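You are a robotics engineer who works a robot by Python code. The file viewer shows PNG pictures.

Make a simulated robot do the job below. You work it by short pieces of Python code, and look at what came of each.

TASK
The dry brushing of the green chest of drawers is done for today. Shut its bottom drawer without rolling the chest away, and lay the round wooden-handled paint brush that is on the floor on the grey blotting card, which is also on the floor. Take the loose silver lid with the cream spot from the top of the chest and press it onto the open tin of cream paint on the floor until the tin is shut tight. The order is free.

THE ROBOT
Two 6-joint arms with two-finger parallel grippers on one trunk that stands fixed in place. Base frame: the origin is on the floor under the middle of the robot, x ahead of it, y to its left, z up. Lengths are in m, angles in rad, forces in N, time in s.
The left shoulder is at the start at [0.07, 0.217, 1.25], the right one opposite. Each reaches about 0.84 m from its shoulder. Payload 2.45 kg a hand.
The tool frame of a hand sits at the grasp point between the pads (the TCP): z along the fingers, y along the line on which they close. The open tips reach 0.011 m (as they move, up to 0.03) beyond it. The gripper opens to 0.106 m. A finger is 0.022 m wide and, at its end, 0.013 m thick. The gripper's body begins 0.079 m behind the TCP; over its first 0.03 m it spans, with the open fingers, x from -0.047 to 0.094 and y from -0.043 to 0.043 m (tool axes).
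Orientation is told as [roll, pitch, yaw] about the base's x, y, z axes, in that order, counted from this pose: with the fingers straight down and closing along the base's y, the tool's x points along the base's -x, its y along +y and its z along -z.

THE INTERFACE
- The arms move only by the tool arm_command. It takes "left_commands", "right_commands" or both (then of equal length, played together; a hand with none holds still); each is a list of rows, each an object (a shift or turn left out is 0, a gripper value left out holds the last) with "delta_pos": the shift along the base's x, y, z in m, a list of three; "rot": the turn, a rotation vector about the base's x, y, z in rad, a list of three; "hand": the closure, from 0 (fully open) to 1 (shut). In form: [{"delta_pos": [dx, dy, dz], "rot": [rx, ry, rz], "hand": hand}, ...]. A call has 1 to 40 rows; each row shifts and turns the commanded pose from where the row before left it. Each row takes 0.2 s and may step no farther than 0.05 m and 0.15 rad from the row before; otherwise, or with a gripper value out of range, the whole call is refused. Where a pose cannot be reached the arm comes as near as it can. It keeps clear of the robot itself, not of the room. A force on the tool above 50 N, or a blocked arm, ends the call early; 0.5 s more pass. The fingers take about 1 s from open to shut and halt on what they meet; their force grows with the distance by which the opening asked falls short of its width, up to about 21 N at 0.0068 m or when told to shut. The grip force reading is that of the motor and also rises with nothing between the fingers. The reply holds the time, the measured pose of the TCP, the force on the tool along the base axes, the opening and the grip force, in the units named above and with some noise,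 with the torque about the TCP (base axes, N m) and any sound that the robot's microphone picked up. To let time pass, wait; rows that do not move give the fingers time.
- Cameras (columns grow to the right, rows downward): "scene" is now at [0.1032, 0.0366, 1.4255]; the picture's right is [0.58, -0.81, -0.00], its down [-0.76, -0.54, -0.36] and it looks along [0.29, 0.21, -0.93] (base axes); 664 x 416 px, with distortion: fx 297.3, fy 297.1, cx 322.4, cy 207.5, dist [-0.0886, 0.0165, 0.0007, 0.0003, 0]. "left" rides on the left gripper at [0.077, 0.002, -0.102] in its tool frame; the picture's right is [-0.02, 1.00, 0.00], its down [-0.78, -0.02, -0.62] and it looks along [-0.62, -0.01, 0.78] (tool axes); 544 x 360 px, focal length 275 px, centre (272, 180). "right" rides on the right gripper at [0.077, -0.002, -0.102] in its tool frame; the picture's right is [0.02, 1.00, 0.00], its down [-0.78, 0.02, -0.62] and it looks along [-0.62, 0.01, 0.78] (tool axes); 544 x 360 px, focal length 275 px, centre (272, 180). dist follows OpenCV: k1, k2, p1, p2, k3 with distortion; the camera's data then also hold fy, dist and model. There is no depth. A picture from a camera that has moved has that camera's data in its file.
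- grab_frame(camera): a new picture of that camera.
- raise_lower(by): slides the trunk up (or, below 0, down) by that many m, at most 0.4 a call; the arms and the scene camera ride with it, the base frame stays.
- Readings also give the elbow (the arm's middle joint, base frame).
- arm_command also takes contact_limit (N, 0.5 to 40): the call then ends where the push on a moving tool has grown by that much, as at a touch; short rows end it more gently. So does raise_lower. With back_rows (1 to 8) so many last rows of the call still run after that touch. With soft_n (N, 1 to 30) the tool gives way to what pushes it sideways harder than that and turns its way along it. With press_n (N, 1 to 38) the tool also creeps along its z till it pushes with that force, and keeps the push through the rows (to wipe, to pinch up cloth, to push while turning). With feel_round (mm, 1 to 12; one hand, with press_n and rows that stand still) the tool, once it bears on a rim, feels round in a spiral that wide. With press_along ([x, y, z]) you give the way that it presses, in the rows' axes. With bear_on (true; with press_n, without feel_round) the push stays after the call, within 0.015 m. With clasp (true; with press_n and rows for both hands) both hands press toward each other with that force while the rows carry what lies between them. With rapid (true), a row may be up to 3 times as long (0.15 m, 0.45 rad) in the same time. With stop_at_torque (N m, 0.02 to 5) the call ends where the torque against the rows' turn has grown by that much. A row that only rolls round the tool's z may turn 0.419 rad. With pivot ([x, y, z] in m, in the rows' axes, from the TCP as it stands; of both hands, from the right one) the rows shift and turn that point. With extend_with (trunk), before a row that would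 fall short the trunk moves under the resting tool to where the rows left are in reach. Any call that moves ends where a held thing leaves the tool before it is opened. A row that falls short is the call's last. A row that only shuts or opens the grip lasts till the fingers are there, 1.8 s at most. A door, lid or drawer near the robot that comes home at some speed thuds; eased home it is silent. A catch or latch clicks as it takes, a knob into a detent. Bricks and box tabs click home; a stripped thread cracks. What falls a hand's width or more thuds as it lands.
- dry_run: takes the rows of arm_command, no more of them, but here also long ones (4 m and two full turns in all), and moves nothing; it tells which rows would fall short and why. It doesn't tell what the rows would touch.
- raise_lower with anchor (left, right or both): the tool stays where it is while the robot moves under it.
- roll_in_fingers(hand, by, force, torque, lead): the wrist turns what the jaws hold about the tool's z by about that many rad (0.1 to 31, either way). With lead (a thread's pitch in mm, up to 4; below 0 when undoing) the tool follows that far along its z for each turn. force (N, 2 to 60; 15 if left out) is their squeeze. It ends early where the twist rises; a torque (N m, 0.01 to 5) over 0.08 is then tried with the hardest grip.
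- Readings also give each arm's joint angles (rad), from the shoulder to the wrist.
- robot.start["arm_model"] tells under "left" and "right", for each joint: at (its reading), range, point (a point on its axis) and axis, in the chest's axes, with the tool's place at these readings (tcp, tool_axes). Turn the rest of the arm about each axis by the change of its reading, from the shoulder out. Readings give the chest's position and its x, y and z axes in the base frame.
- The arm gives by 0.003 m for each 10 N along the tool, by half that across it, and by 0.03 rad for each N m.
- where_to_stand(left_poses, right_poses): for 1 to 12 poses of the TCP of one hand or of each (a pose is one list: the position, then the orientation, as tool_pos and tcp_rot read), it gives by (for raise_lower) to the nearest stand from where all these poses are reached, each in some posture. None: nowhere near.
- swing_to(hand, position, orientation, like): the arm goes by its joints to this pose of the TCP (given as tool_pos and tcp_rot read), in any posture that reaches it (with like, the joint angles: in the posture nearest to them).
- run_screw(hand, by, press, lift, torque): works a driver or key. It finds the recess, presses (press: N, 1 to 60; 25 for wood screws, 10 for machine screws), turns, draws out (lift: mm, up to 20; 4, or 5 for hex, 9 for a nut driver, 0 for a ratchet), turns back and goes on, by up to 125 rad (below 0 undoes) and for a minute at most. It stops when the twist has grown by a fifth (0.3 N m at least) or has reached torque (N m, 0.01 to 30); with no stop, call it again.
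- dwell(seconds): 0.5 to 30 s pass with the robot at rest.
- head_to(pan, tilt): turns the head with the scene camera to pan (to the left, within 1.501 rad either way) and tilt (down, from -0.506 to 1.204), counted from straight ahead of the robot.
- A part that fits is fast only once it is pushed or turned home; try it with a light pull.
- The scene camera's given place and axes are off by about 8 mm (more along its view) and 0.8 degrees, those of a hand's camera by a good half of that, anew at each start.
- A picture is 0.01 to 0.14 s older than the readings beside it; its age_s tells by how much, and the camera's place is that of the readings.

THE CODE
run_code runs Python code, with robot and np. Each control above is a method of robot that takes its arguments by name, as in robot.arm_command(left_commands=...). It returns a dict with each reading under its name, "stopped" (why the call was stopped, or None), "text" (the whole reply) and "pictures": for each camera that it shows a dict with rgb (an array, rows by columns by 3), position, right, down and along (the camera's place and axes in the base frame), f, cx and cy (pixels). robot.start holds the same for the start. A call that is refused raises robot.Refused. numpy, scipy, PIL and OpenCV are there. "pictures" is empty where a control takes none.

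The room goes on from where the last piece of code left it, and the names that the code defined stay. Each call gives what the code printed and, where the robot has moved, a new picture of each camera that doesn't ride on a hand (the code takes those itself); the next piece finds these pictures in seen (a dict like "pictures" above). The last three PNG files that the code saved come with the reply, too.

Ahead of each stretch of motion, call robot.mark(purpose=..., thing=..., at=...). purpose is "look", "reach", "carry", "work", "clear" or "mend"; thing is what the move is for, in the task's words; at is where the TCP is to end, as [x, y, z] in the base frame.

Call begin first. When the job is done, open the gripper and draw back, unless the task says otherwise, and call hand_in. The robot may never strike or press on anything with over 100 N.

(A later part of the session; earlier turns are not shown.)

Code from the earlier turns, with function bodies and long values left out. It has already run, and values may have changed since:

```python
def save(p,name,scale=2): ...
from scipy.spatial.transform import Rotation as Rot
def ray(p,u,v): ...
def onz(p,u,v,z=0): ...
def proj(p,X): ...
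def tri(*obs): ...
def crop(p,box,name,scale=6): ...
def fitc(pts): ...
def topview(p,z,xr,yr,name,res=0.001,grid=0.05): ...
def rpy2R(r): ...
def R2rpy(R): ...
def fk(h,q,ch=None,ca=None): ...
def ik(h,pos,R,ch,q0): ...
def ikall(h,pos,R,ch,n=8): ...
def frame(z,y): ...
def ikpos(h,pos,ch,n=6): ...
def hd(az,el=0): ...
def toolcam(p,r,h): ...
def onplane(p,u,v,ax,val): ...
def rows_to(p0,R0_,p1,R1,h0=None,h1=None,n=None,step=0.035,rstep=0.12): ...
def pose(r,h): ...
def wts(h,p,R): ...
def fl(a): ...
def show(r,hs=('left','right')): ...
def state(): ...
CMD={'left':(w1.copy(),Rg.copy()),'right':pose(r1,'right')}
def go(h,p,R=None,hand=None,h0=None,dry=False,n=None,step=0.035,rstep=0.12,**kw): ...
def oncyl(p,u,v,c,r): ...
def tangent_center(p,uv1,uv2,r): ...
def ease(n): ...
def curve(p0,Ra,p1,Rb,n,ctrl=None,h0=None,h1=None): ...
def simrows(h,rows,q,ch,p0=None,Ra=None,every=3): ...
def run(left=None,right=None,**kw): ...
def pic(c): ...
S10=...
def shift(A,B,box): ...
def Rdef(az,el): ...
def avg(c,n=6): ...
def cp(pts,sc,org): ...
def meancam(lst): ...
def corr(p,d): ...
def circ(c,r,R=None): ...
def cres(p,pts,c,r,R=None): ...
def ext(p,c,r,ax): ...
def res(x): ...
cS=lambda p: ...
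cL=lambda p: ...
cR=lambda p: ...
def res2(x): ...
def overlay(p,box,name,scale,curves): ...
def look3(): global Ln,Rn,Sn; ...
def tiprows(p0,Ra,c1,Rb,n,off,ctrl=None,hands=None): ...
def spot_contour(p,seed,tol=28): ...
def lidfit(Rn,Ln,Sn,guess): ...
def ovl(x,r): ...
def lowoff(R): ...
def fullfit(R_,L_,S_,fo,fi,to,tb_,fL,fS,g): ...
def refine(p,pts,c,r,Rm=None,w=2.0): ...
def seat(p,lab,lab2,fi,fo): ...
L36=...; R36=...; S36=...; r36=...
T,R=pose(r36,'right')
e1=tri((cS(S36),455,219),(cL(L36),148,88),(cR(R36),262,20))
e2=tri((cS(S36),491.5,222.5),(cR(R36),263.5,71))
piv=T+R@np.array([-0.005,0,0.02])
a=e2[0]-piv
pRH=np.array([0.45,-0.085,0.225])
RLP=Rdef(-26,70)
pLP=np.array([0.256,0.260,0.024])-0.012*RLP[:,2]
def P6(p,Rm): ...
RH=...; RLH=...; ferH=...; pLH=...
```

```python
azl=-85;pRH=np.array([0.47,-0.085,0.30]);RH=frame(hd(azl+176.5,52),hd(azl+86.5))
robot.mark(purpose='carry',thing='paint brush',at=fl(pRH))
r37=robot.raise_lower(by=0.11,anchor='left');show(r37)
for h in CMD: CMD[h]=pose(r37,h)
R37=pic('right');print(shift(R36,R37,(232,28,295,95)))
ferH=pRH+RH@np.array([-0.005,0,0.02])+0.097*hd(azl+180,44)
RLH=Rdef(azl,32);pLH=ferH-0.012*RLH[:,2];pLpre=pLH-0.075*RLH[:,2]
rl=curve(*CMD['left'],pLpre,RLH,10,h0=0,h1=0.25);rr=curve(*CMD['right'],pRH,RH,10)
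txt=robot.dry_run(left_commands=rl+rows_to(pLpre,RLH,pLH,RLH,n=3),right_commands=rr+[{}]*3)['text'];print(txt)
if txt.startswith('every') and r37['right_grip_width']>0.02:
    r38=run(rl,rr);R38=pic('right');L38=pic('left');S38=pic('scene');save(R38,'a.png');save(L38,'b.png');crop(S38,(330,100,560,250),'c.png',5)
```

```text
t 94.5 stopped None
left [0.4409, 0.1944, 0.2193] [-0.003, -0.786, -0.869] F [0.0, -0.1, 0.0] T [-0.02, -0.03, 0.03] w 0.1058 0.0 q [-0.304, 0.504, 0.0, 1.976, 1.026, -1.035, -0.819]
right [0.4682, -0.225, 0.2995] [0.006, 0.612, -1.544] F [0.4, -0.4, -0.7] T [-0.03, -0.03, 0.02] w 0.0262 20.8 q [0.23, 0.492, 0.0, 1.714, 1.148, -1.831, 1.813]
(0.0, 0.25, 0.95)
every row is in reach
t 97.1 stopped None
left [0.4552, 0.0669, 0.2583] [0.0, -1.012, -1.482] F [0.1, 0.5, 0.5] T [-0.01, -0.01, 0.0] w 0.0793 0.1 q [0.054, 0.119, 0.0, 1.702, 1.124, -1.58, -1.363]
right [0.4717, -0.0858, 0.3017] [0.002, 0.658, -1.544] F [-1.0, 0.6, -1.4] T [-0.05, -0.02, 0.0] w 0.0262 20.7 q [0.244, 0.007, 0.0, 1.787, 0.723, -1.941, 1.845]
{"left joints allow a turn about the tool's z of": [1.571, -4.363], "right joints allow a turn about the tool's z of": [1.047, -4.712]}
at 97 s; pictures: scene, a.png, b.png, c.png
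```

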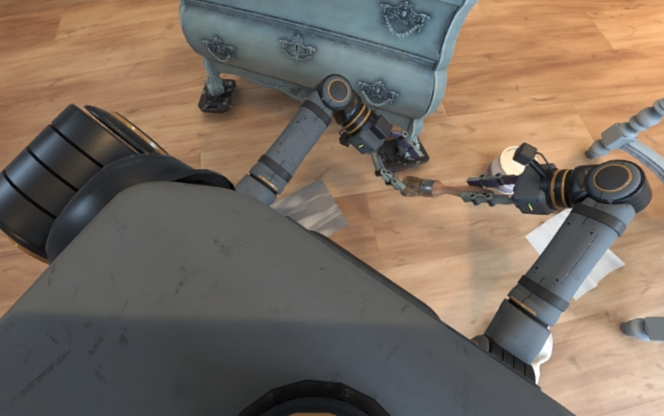

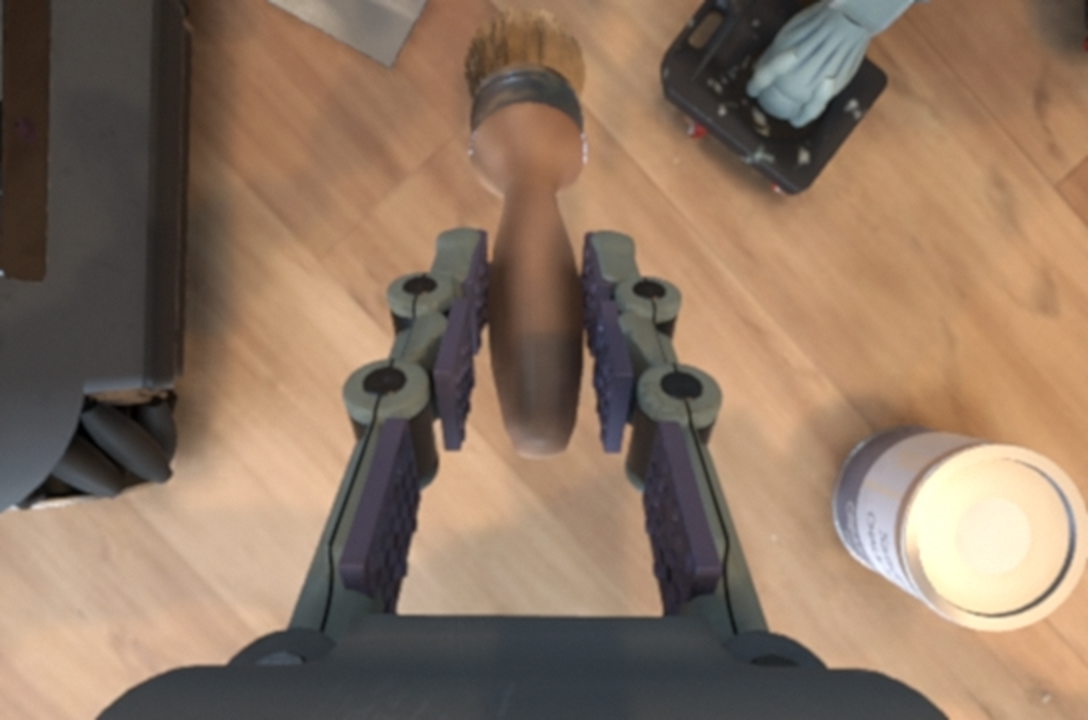

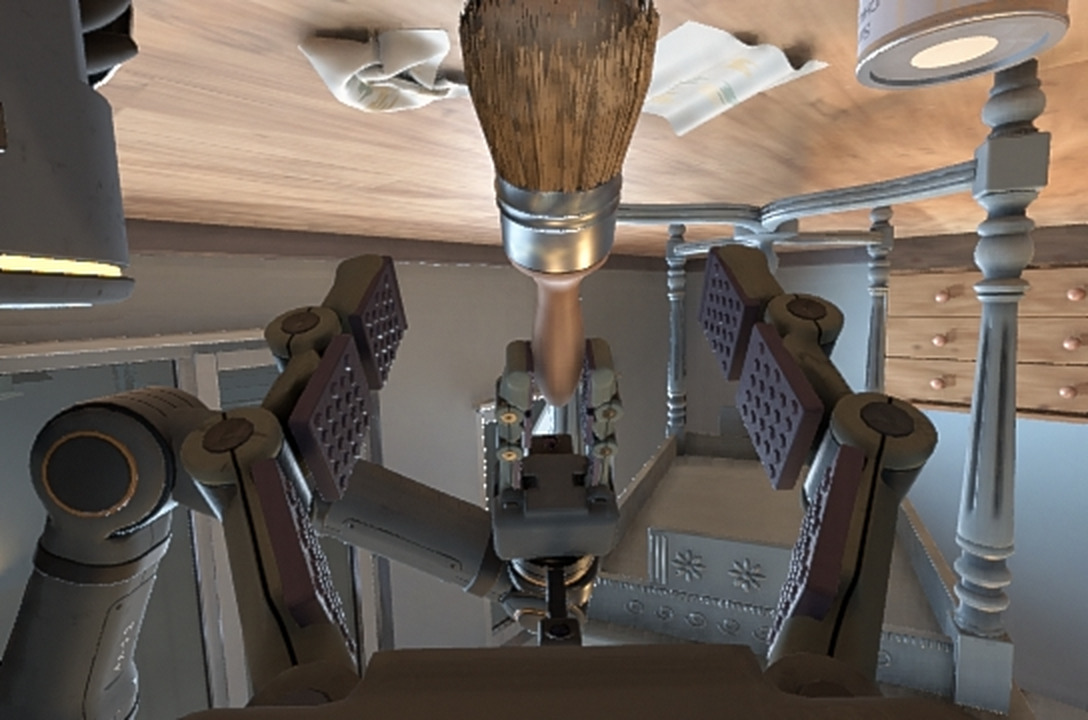

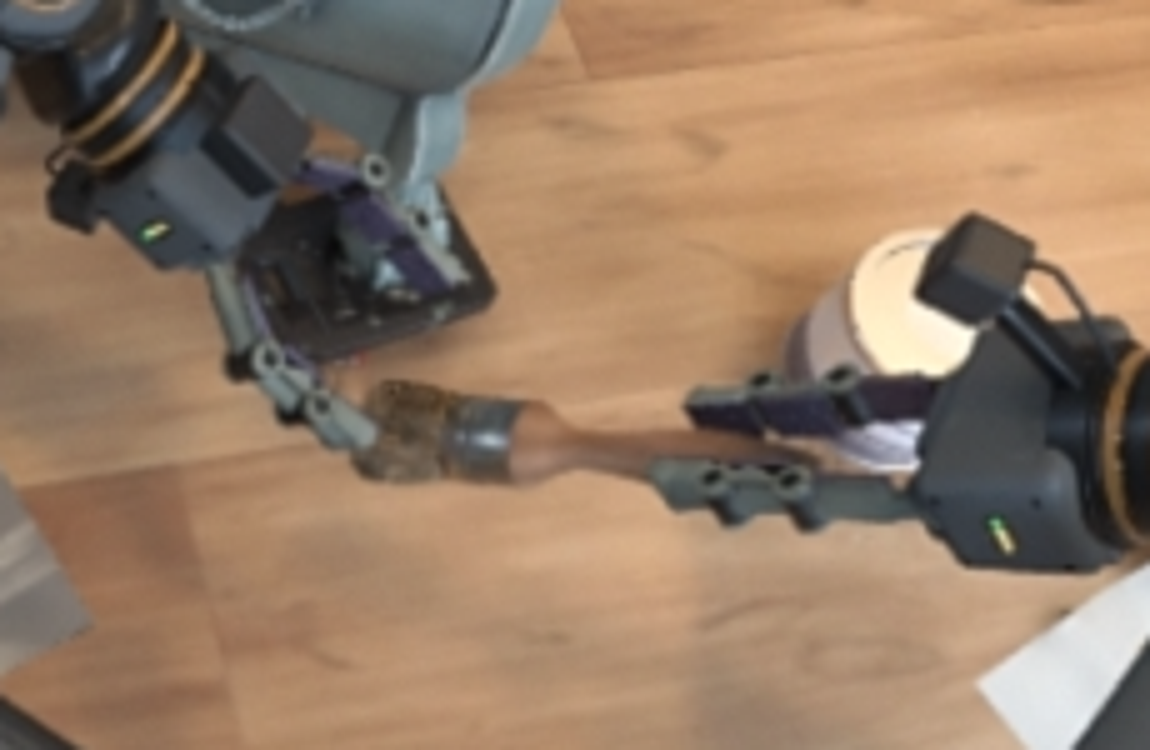

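```python
f1=tri((cL(L38),279,88),(cR(R38),263,56),(cS(S38),330+462/5-.5,100+437/5-.5));f2=tri((cL(L38),279.5,127),(cR(R38),263.5,73),(cS(S38),330+530/5-.5,100+441/5-.5))
print(f1,f2,np.linalg.norm(f1[0]-f2[0]))
T,R=pose(r38,'right');piv=T+R@np.array([-0.005,0,0.02]);fc=0.42*f1[0]+0.58*f2[0];a=fc-piv;print(fc,ferH,np.linalg.norm(a),np.degrees(np.arcsin(-a[2]/np.linalg.norm(a))),np.degrees(np.arctan2(a[1],a[0])))
pLH=fc-0.017*RLH[:,2]
CMD['left']=(pose(r38,'left')[0],RLH)
rows=curve(*CMD['left'],pLH,RLH,6,h0=0.25,h1=0.4)
txt=robot.dry_run(left_commands=rows)['text'];print(txt)
if txt.startswith('every') and np.linalg.norm(fc-ferH)<0.015:
    robot.mark(purpose='reach',thing='paint brush',at=fl(pLH))
    r39=run(left=rows);R39=pic('right');L39=pic('left');S39=pic('scene');save(R39,'a.png');save(L39,'b.png');crop(S39,(330,100,560,250),'c.png',5)
```

```text
(array([0.4628, 0.0059, 0.2092]), [0.0032, 0.0025, 0.0026]) (array([ 0.4648, -0.0178,  0.2337]), [0.0033, 0.0018, 0.0019]) 0.03412080585259738
[ 0.464  -0.0078  0.2234] [ 0.4637 -0.0071  0.2138] 0.09189378564740476 40.28078834442221 96.18519769190114
every row is in reach
t 98.7 stopped None
left [0.4619, 0.0071, 0.2342] [0.008, -1.01, -1.493] F [0.4, -0.1, -0.5] T [0.02, 0.0, -0.05] w 0.0629 0.1 q [0.079, -0.082, 0.0, 1.599, 0.923, -1.555, -1.443]
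{"left joints allow a turn about the tool's z of": [1.571, -4.363]}
at 99 s; pictures: scene, a.png, b.png, c.png
```

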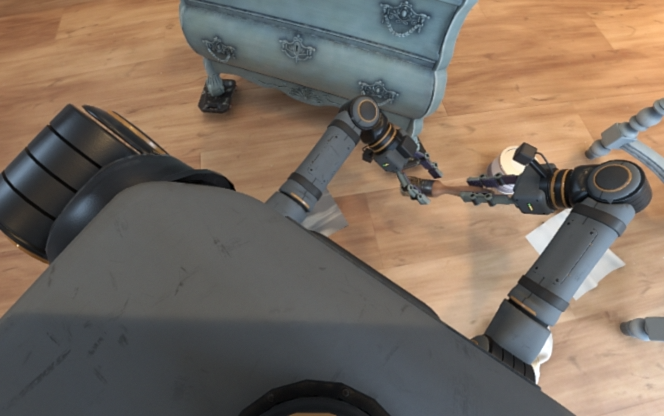

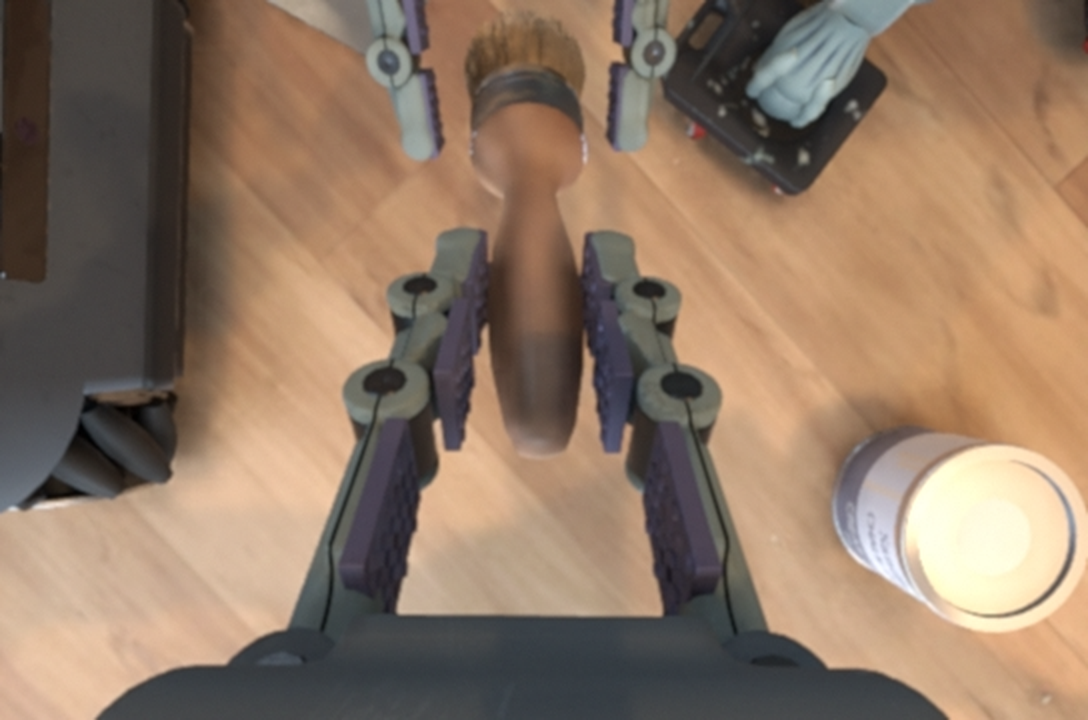

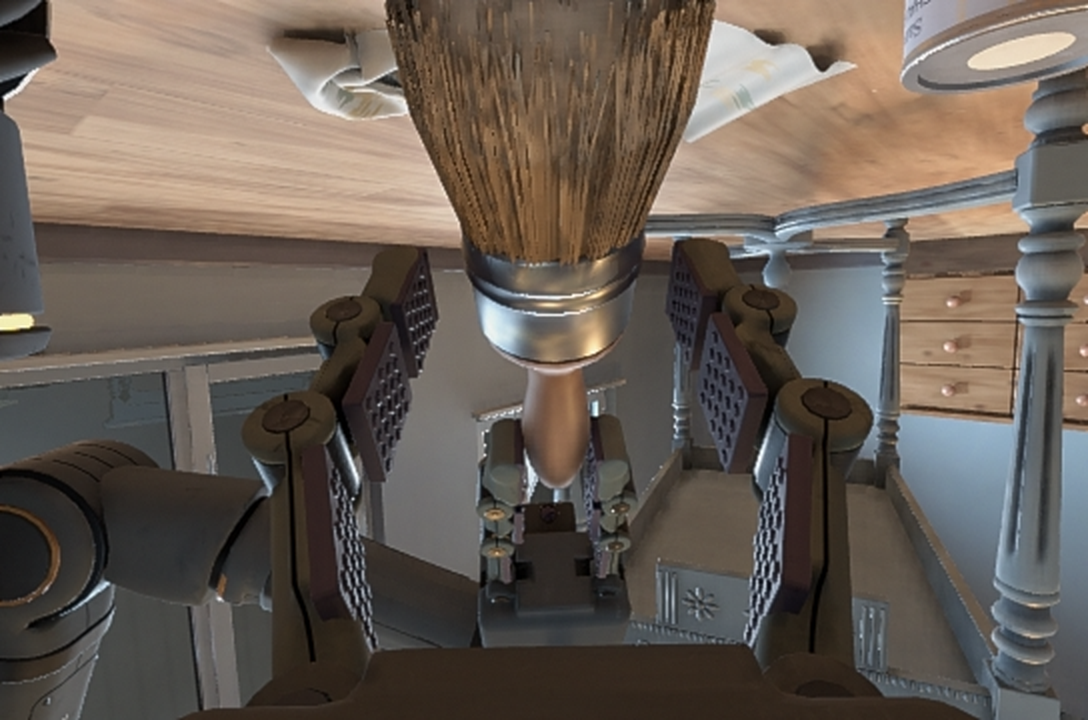

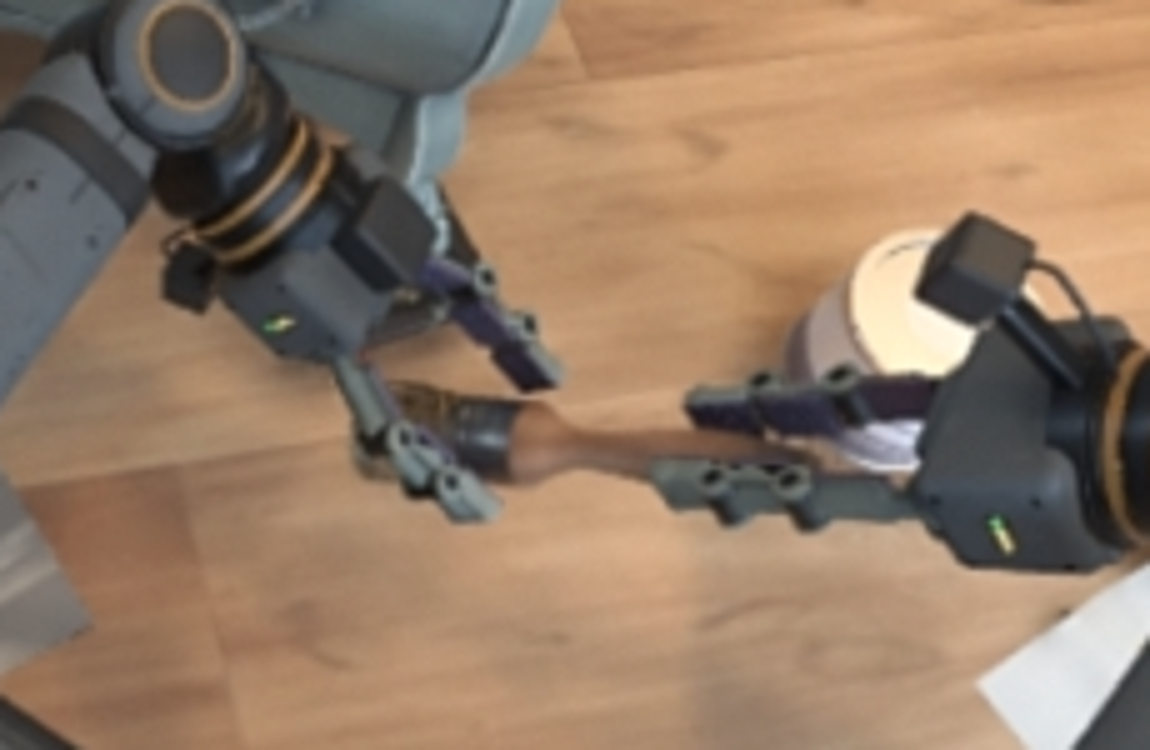

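```python
r40=run(left=[{'hand':1.0}])
if 0.033<r40['left_grip_width']<0.048 and r40['left_grip_force']>15:
    robot.mark(purpose='clear',thing='paint brush',at=[0.48,-0.2,0.33])
    r41=run(right=[{'hand':0.35}]);show(r41,('left',))
    L41=pic('left');R41=pic('right');S41=pic('scene');save(L41,'b.png');save(R41,'a.png')
    TL,RL=pose(r41,'left');FO=RL.T@(fc-TL);BA=RL.T@(a/np.linalg.norm(a));print('ferrule in tool',FO,'axis to bristles',BA,np.degrees(np.arctan2(BA[0],-BA[2])))
    print('card corner',onz(cR(R38),195,33,0.002))
    CMD['left']=(TL,RL);CMD['right']=pose(r41,'right')
    for c,az in [([0.262,0.272],-27),([0.265,0.28],-28),([0.27,0.285],-33)]:
        RLP=Rdef(az,74);pLP=np.array(c+[0.024])-RLP@FO
        pa=TL+0.05*hd(96,25);ph=pLP+[0.012,0.012,0.05]
        rl=curve(TL,RL,ph,RLP,22,ctrl=[0.43,0.36,0.17])
        rr=curve(*CMD['right'],[0.48,-0.2,0.33],CMD['right'][1],8,h0=0.35,h1=0)+[{}]*14
        ex=rows_to(ph,RLP,pLP-[0,0,0.004],RLP,n=3)+[{'hand':0.45}]+[{'delta_pos':[0,0.0,0.03]}]*2
        print(c,az,robot.dry_run(left_commands=rl+ex,right_commands=rr+[{}]*len(ex))['text'])
```

```text
t 99.9 stopped None
left [0.4644, 0.0059, 0.2333] [0.005, -1.011, -1.49] F [-0.7, 1.1, 0.3] T [0.01, -0.05, -0.03] w 0.0417 20.5 q [0.08, -0.082, 0.0, 1.593, 0.923, -1.553, -1.443]
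left_mean force [-0.16, 0.25, 0.05]
right_mean force [-0.16, -0.32, -0.78]
{"left joints allow a turn about the tool's z of": [1.571, -4.363]}
t 100.9 stopped None
right [0.4715, -0.0856, 0.3024] [-0.002, 0.659, -1.547] F [-0.3, 0.3, -1.0] T [0.02, 0.03, 0.02] w 0.0687 0.0 q [0.248, 0.005, 0.0, 1.784, 0.723, -1.943, 1.848]
left_mean force [-0.28, 0.17, -0.11]
right_mean force [0.38, -0.57, -0.41]
{"right joints allow a turn about the tool's z of": [1.047, -4.712]}
t 100.9 stopped None
left [0.4645, 0.0058, 0.2332] [0.002, -1.01, -1.487] F [0.2, -0.1, 0.7] T [-0.02, -0.02, 0.03] w 0.0417 20.7 q [0.08, -0.084, 0.0, 1.593, 0.92, -1.553, -1.442]
left_mean force [-0.28, 0.17, -0.11]
right_mean force [0.38, -0.57, -0.41]
ferrule in tool [ 0.0011 -0.0017  0.0167] axis to bristles [ 0.9531 -0.0178 -0.302 ] 72.41831669769563
card corner [0.3486 0.1207 0.002 ]
[0.262, 0.272] -27 every row is in reach
[0.265, 0.28] -28 every row is in reach
[0.27, 0.285] -33 every row is in reach
at 101 s; pictures: scene, b.png, a.png
```

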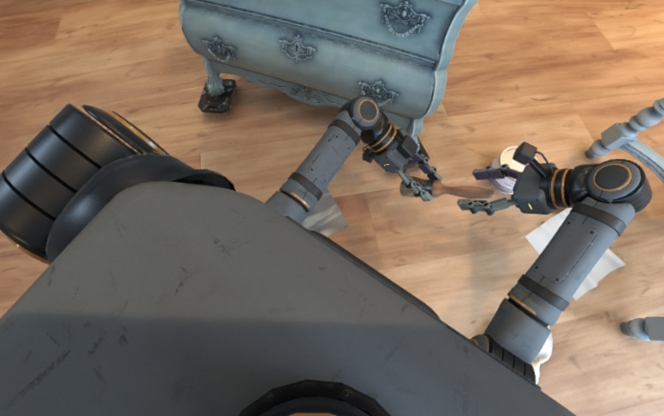

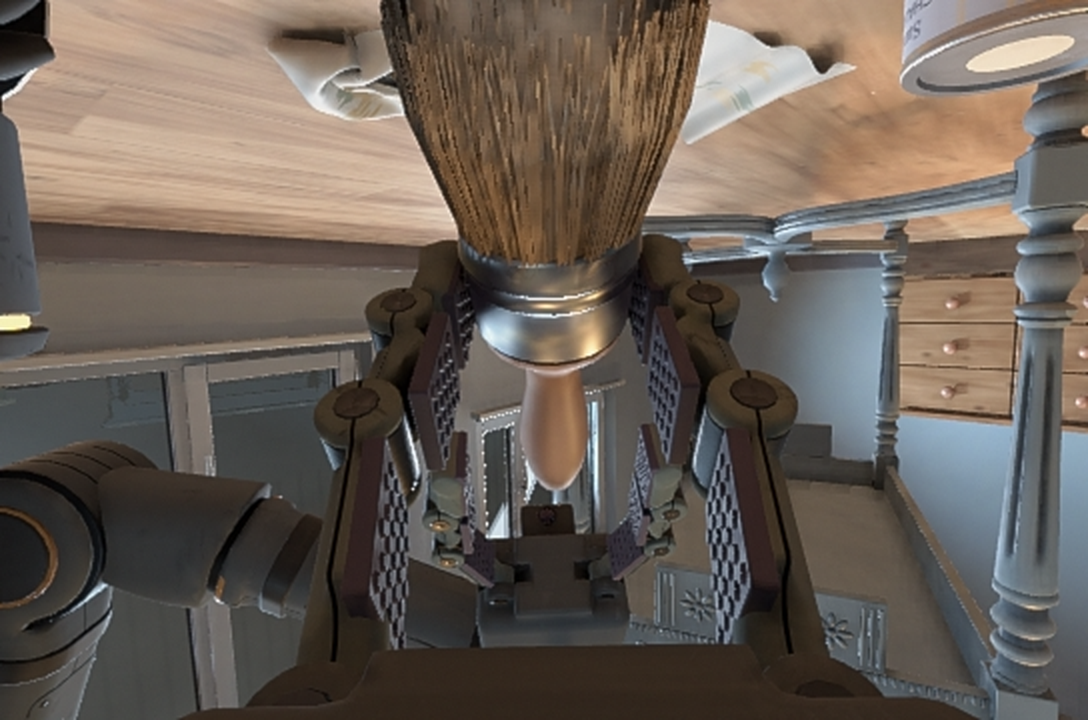

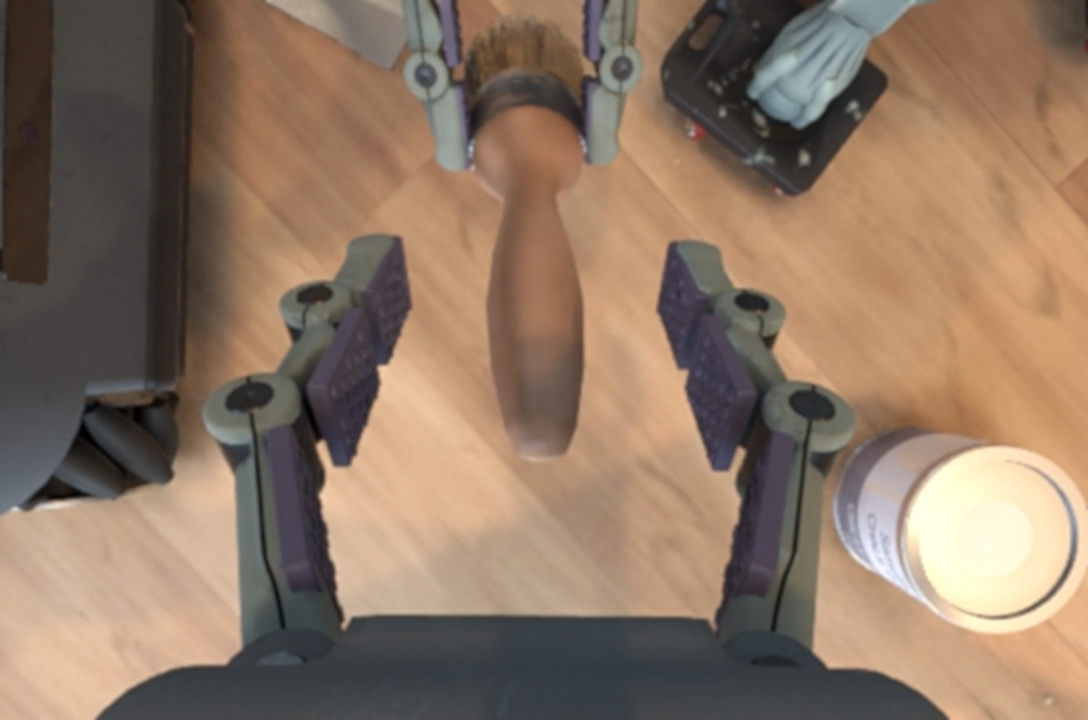

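```python
he=tri((cL(L41),277.5,238),(cR(R41),268.5,224),(cS(S41),492,194));print(he)
v=RL.T@(fc-he[0]);print(v,np.linalg.norm(v),np.degrees(np.arctan2(v[0],-v[2])))
print('base corner',onz(cR(R38),88,196,0.15),onz(cR(R38),88,196,0.1),onz(cR(R38),87,235,0.08),onz(cR(R38),93,12,0.12))
RLP=Rdef(-27,75);cF=np.array([0.260,0.272,0.0245]);FO[1]=0;pLP=cF-RLP@FO;ph=pLP+[0.012,0.012,0.045]
rl=curve(TL,RL,ph,RLP,22,ctrl=[0.43,0.36,0.17])
p,R=TL.copy(),RL.copy()
for i,d in enumerate(rl):
    p=p+d['delta_pos'];R=Rot.from_rotvec(d['rot']).as_matrix()@R
    if i%2: print(i,'bristles',(p+R@(FO+0.07*BA)).round(3),'handle end',(p+R@(FO-0.14*BA)).round(3))
q=simrows('left',rl,r41['left_joint angles'],r41['chest position'],every=4)
```

```text
(array([ 0.473 , -0.1121,  0.3062]), [0.003, 0.0033, 0.0014])
[ 0.1258 -0.0002 -0.0446] 0.13347693774039399 70.4745927300272
base corner [ 0.2877 -0.1222  0.15  ] [ 0.2559 -0.1277  0.1   ] [ 0.2434 -0.1798  0.08  ] [0.2678 0.0796 0.12  ]
1 bristles [0.452 0.086 0.173] handle end [ 0.481 -0.077  0.302]
3 bristles [0.44  0.136 0.165] handle end [ 0.486 -0.03   0.285]
5 bristles [0.423 0.189 0.156] handle end [0.489 0.021 0.263]
7 bristles [0.402 0.239 0.145] handle end [0.489 0.072 0.238]
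9 bristles [0.377 0.281 0.134] handle end [0.485 0.118 0.21 ]
11 bristles [0.348 0.311 0.123] handle end [0.477 0.157 0.181]
13 bristles [0.317 0.329 0.111] handle end [0.465 0.186 0.152]
15 bristles [0.285 0.336 0.099] handle end [0.449 0.206 0.124]
17 bristles [0.255 0.333 0.089] handle end [0.43  0.217 0.099]
19 bristles [0.229 0.324 0.08 ] handle end [0.413 0.222 0.078]
21 bristles [0.209 0.315 0.073] handle end [0.398 0.223 0.063]
0 [0.463 0.024 0.23 ] [ 0.08 -0.03  0.    1.6   0.96 -1.54 -1.42] 0.0 el [0.12  0.205 0.346] wr [0.444 0.204 0.349]
4 [0.448 0.119 0.21 ] [-0.03  0.24  0.    1.69  1.1  -1.44 -1.28] 0.0 el [0.088 0.285 0.35 ] wr [0.412 0.283 0.347]
8 [0.419 0.216 0.181] [-0.2   0.53  0.    1.75  1.21 -1.23 -1.11] 0.0 el [0.045 0.365 0.383] wr [0.366 0.351 0.343]
12 [0.375 0.279 0.148] [-0.41  0.72  0.    1.83  1.15 -1.02 -0.85] 0.0 el [0.005 0.411 0.424] wr [0.314 0.376 0.332]
16 [0.323 0.298 0.115] [-0.59  0.73  0.    1.92  0.87 -0.93 -0.52] 0.0 el [-0.031  0.411  0.439] wr [0.264 0.357 0.316]
20 [0.277 0.289 0.09 ] [-0.68  0.57  0.    1.98  0.55 -0.98 -0.31] 0.0 el [-0.067  0.373  0.426] wr [0.226 0.319 0.299]
21 [0.269 0.285 0.086] [-0.69  0.52  0.    1.99  0.5  -1.   -0.29] 0.0 el [-0.074  0.362  0.423] wr [0.219 0.311 0.295]
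at 101 s; pictures: none, as the robot has not moved
```

```python
ex=rows_to(ph,RLP,pLP-[0,0,0.004],RLP,n=3)+[{'hand':0.42}]+[{'delta_pos':[0,0.0,0.03]}]*2
txt=robot.dry_run(left_commands=rl+ex,right_commands=rr+[{}]*len(ex))['text'];print(txt)
if txt.startswith('every'):
    robot.mark(purpose='carry',thing='paint brush',at=fl(pLP))
    r42=run(rl,rr);L42=pic('left');S42=pic('scene');save(L42,'b.png');crop(S42,(200,130,380,260),'a.png',6)
    print(shift(L41,L42,(255,180,300,250)))
    topview(cL(L42),0.002,(0.10,0.5),(0.05,0.47),'c.png',0.0004,0.02)
```

```text
every row is in reach
t 106.0 stopped None
left [0.268, 0.2866, 0.0872] [-0.003, -0.263, -0.469] F [-0.6, -0.6, 0.4] T [0.01, -0.01, -0.04] w 0.0417 20.3 q [-0.71, 0.531, 0.0, 2.002, 0.492, -0.991, -0.278]
right [0.4785, -0.2011, 0.3285] [0.0, 0.661, -1.547] F [0.2, 0.0, 0.2] T [-0.01, -0.03, -0.05] w 0.1056 0.0 q [0.298, 0.431, 0.0, 1.719, 1.157, -1.881, 1.88]
{"left joints allow a turn about the tool's z of": [2.618, -1.222], "right joints allow a turn about the tool's z of": [1.047, -4.887]}
(0.75, -0.125, 0.22)
at 106 s; pictures: scene, b.png, a.png, c.png
```

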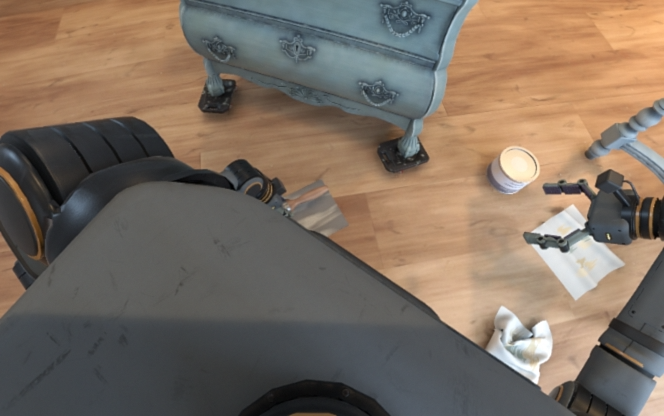

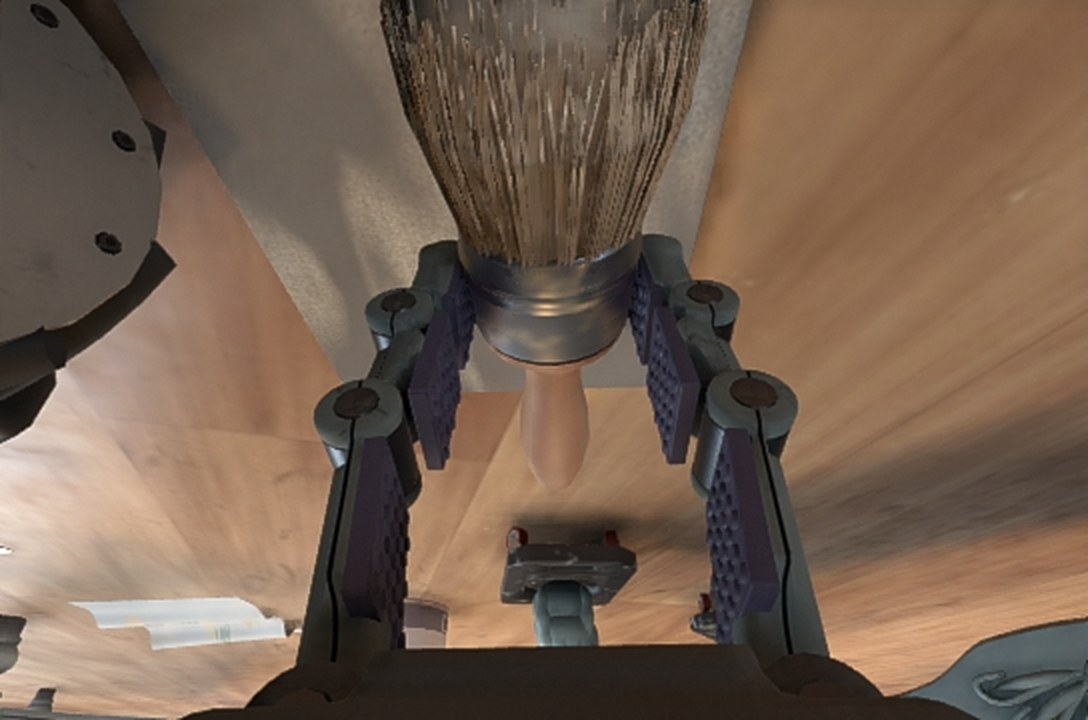

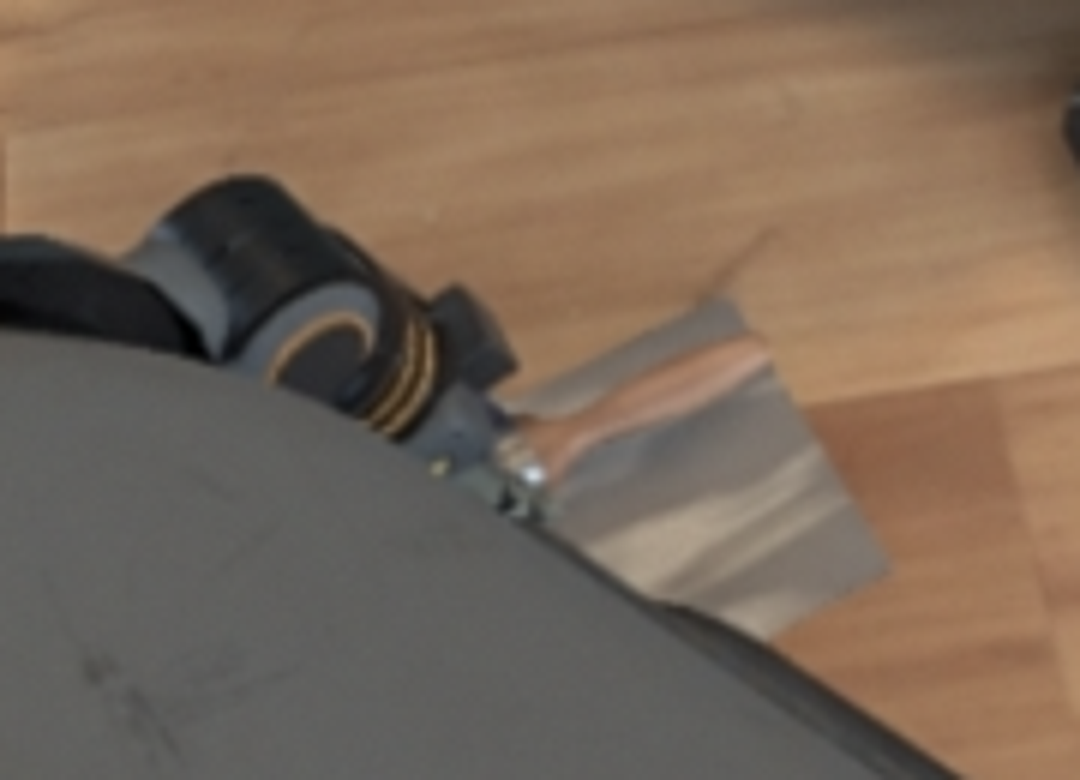

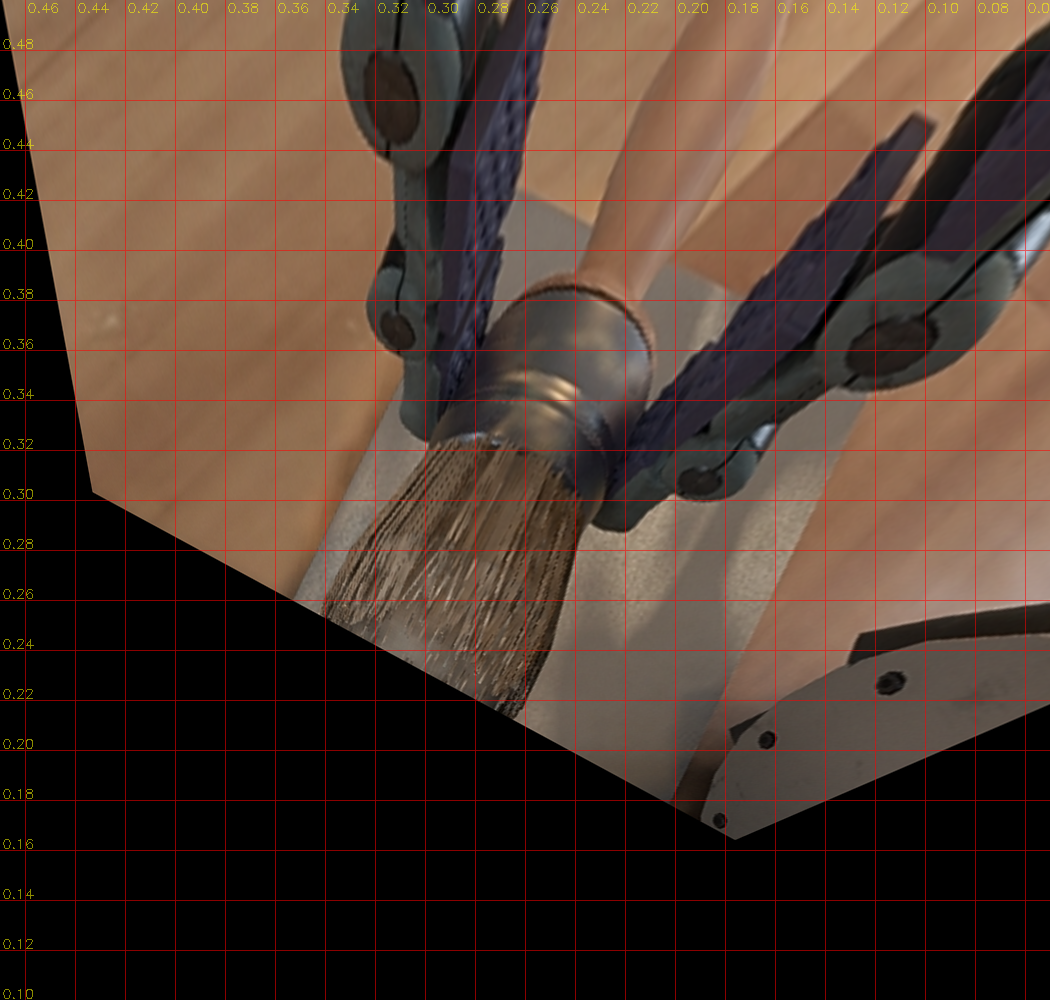

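```python
pLP2=pLP+0.004*hd(-27)
CMD['left']=(pose(r42,'left')[0],RLP)
rows=rows_to(*CMD['left'],pLP2+[0,0,0.006],RLP,n=8)+[{'delta_pos':[0,0,-0.0016]}]*8
r43=run(left=rows,contact_limit=2.0);print(pLP2)
L43=pic('left');save(L43,'b.png')
```

```text
t 109.0 stopped stopped in row 12 (left hand): the force on the tool changed by as much as was asked; the commanded pose now lies on the row's line, as far along as the tool got
left [0.2595, 0.2706, 0.045] [-0.003, -0.263, -0.469] F [-0.1, 1.4, -0.7] T [-0.01, 0.04, 0.01] w 0.0417 20.5 q [-0.663, 0.349, 0.0, 1.869, 0.41, -0.946, -0.417]
{"left joints allow a turn about the tool's z of": [2.443, -1.047], 'stopped in row 12 (left hand)': "the force on the tool changed by as much as was asked; the commanded pose now lies on the row's line, as far along as the tool got"}
[0.2607 0.2717 0.0409]
at 109 s; pictures: scene, b.png
```

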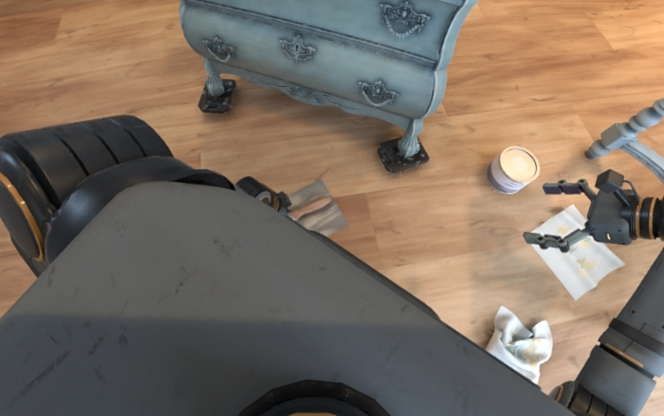

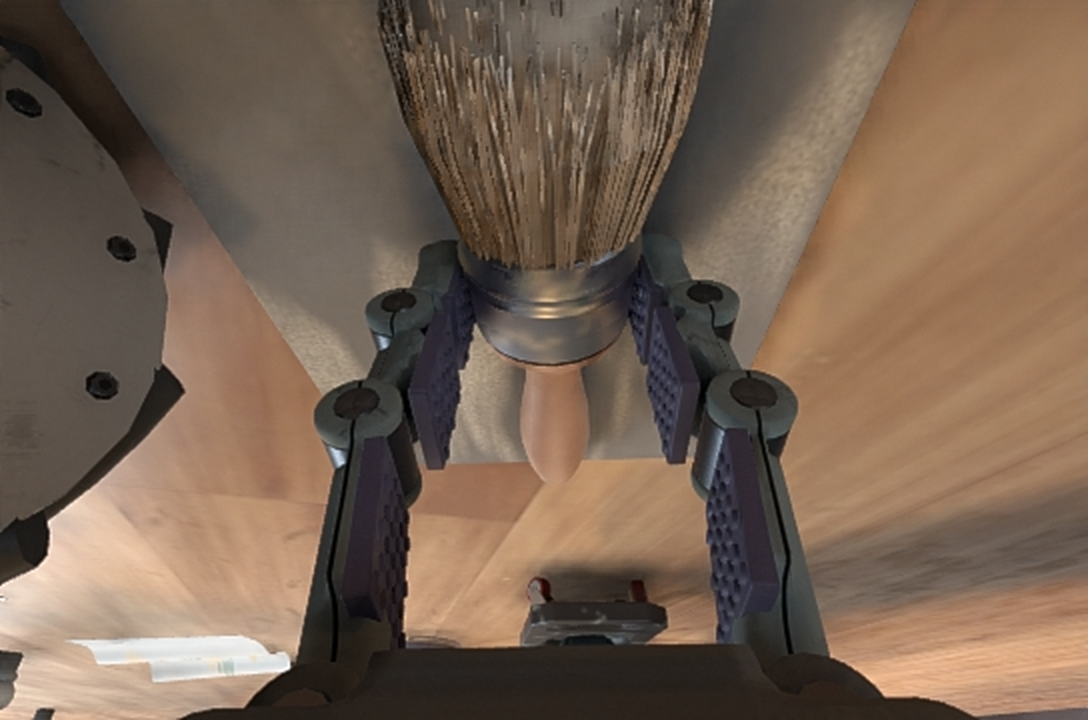

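```python
CMD['left']=(CMD['left'][0],RLP)
r44=run(left=[{'delta_pos':[0,0,-0.0013]},{'delta_pos':[0,0,-0.0012]},{'hand':0.55},{'hand':0.47}])
L44=pic('left');save(L44,'b.png')
for d in [[0.0,0.03,0.13],[-0.02,0.04,0.14],[-0.04,0.05,0.15]]:
    pe=CMD['left'][0]+d;Re=Rdef(-27,95)
    rowsE=[{'delta_pos':[0,0,0.015]},{'delta_pos':[0,0.001,0.025]}]+curve(CMD['left'][0]+[0,0.001,0.04],RLP,pe,Re,7,h0=0.47,h1=0.0)
    print(d,robot.dry_run(left_commands=rowsE)['text'])
```

```text
t 110.2 stopped None
left [0.2596, 0.27, 0.0424] [-0.003, -0.26, -0.468] F [-0.7, -0.2, 0.2] T [-0.02, -0.03, -0.01] w 0.0559 0.0 q [-0.658, 0.346, 0.0, 1.861, 0.408, -0.948, -0.421]
left_mean force [-0.23, 0.0, 0.17]
right_mean force [-0.13, 0.26, 0.26]
{"left joints allow a turn about the tool's z of": [2.443, -1.047]}
[0.0, 0.03, 0.13] every row is in reach
[-0.02, 0.04, 0.14] every row is in reach
[-0.04, 0.05, 0.15] every row is in reach
at 110 s; pictures: scene, b.png
```

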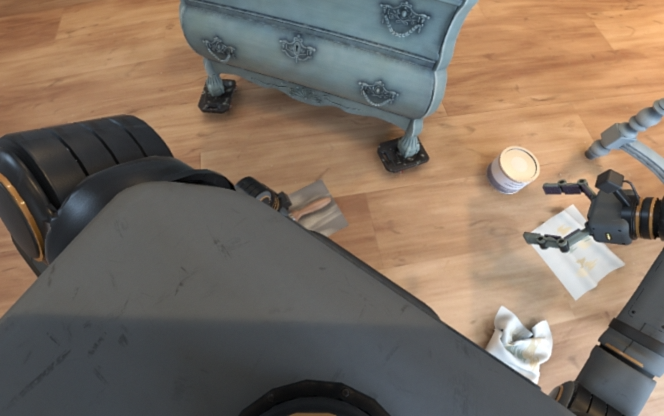

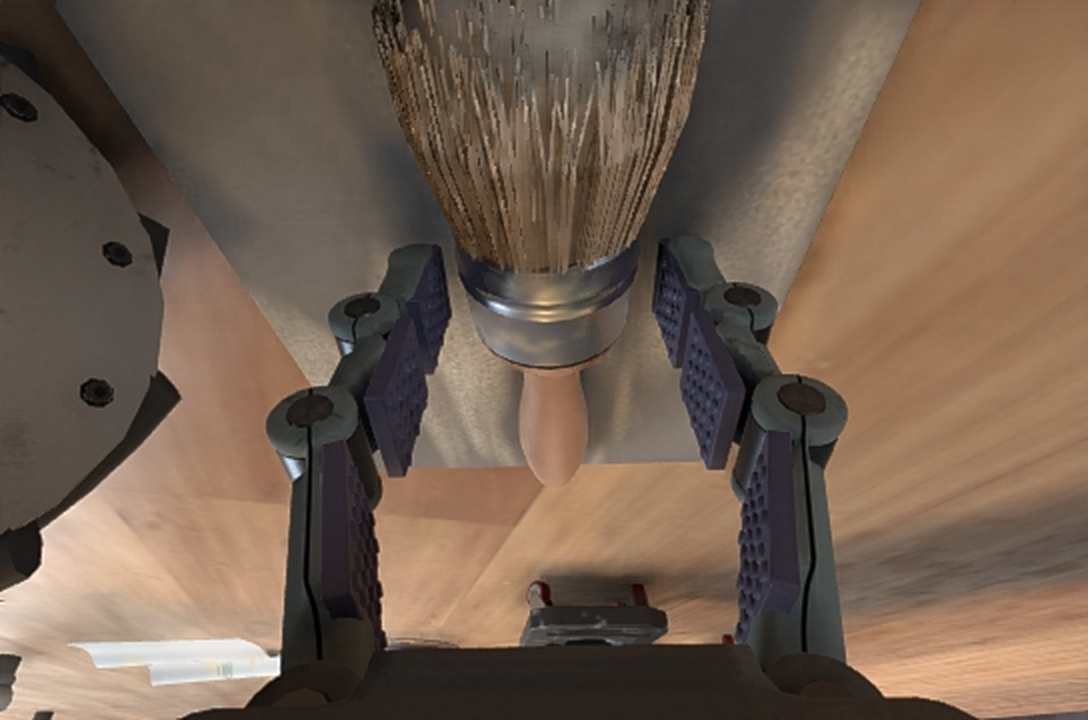

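```python
pe=CMD['left'][0]+[-0.02,0.04,0.14];Re=Rdef(-27,88)
rowsE=[{'delta_pos':[0,0,0.015]},{'delta_pos':[0,0.001,0.025]}]+curve(CMD['left'][0]+[0,0.001,0.04],RLP,pe,Re,6,h0=0.47,h1=0.0)
txt=robot.dry_run(left_commands=rowsE)['text'];print(txt)
if txt.startswith('every'):
    robot.mark(purpose='clear',thing='paint brush',at=fl(pe))
    r45=run(left=rowsE);L45=pic('left');S45=avg('scene',4);R45=pic('right');save(L45,'b.png');save(S45,'a.png');save(R45,'c.png')
    for b in [(378,2,428,36),(200,34,240,64),(355,78,402,108),(376,138,430,172)]: print(shift(S42,S45,b))
    print(onz(cS(S10),381,198.5,0.03),onz(cS(S45),391,172,0.03))
```

```text
every row is in reach
t 112.4 stopped None
left [0.2413, 0.31, 0.1825] [-0.003, -0.04, -0.469] F [0.2, -0.2, 0.0] T [0.0, 0.0, -0.01] w 0.1056 0.0 q [-0.869, 1.265, 0.0, 2.313, 0.737, -1.086, 0.337]
{"left joints allow a turn about the tool's z of": [3.316, -2.618]}
(0.125, 0.0, 0.98)
(0.0, 0.0, 0.97)
(0.0, 0.0, 0.98)
(0.0, 0.0, 1.0)
[0.5604 0.0953 0.03  ] [0.5554 0.1021 0.03  ]
at 112 s; pictures: scene, b.png, a.png, c.png
```

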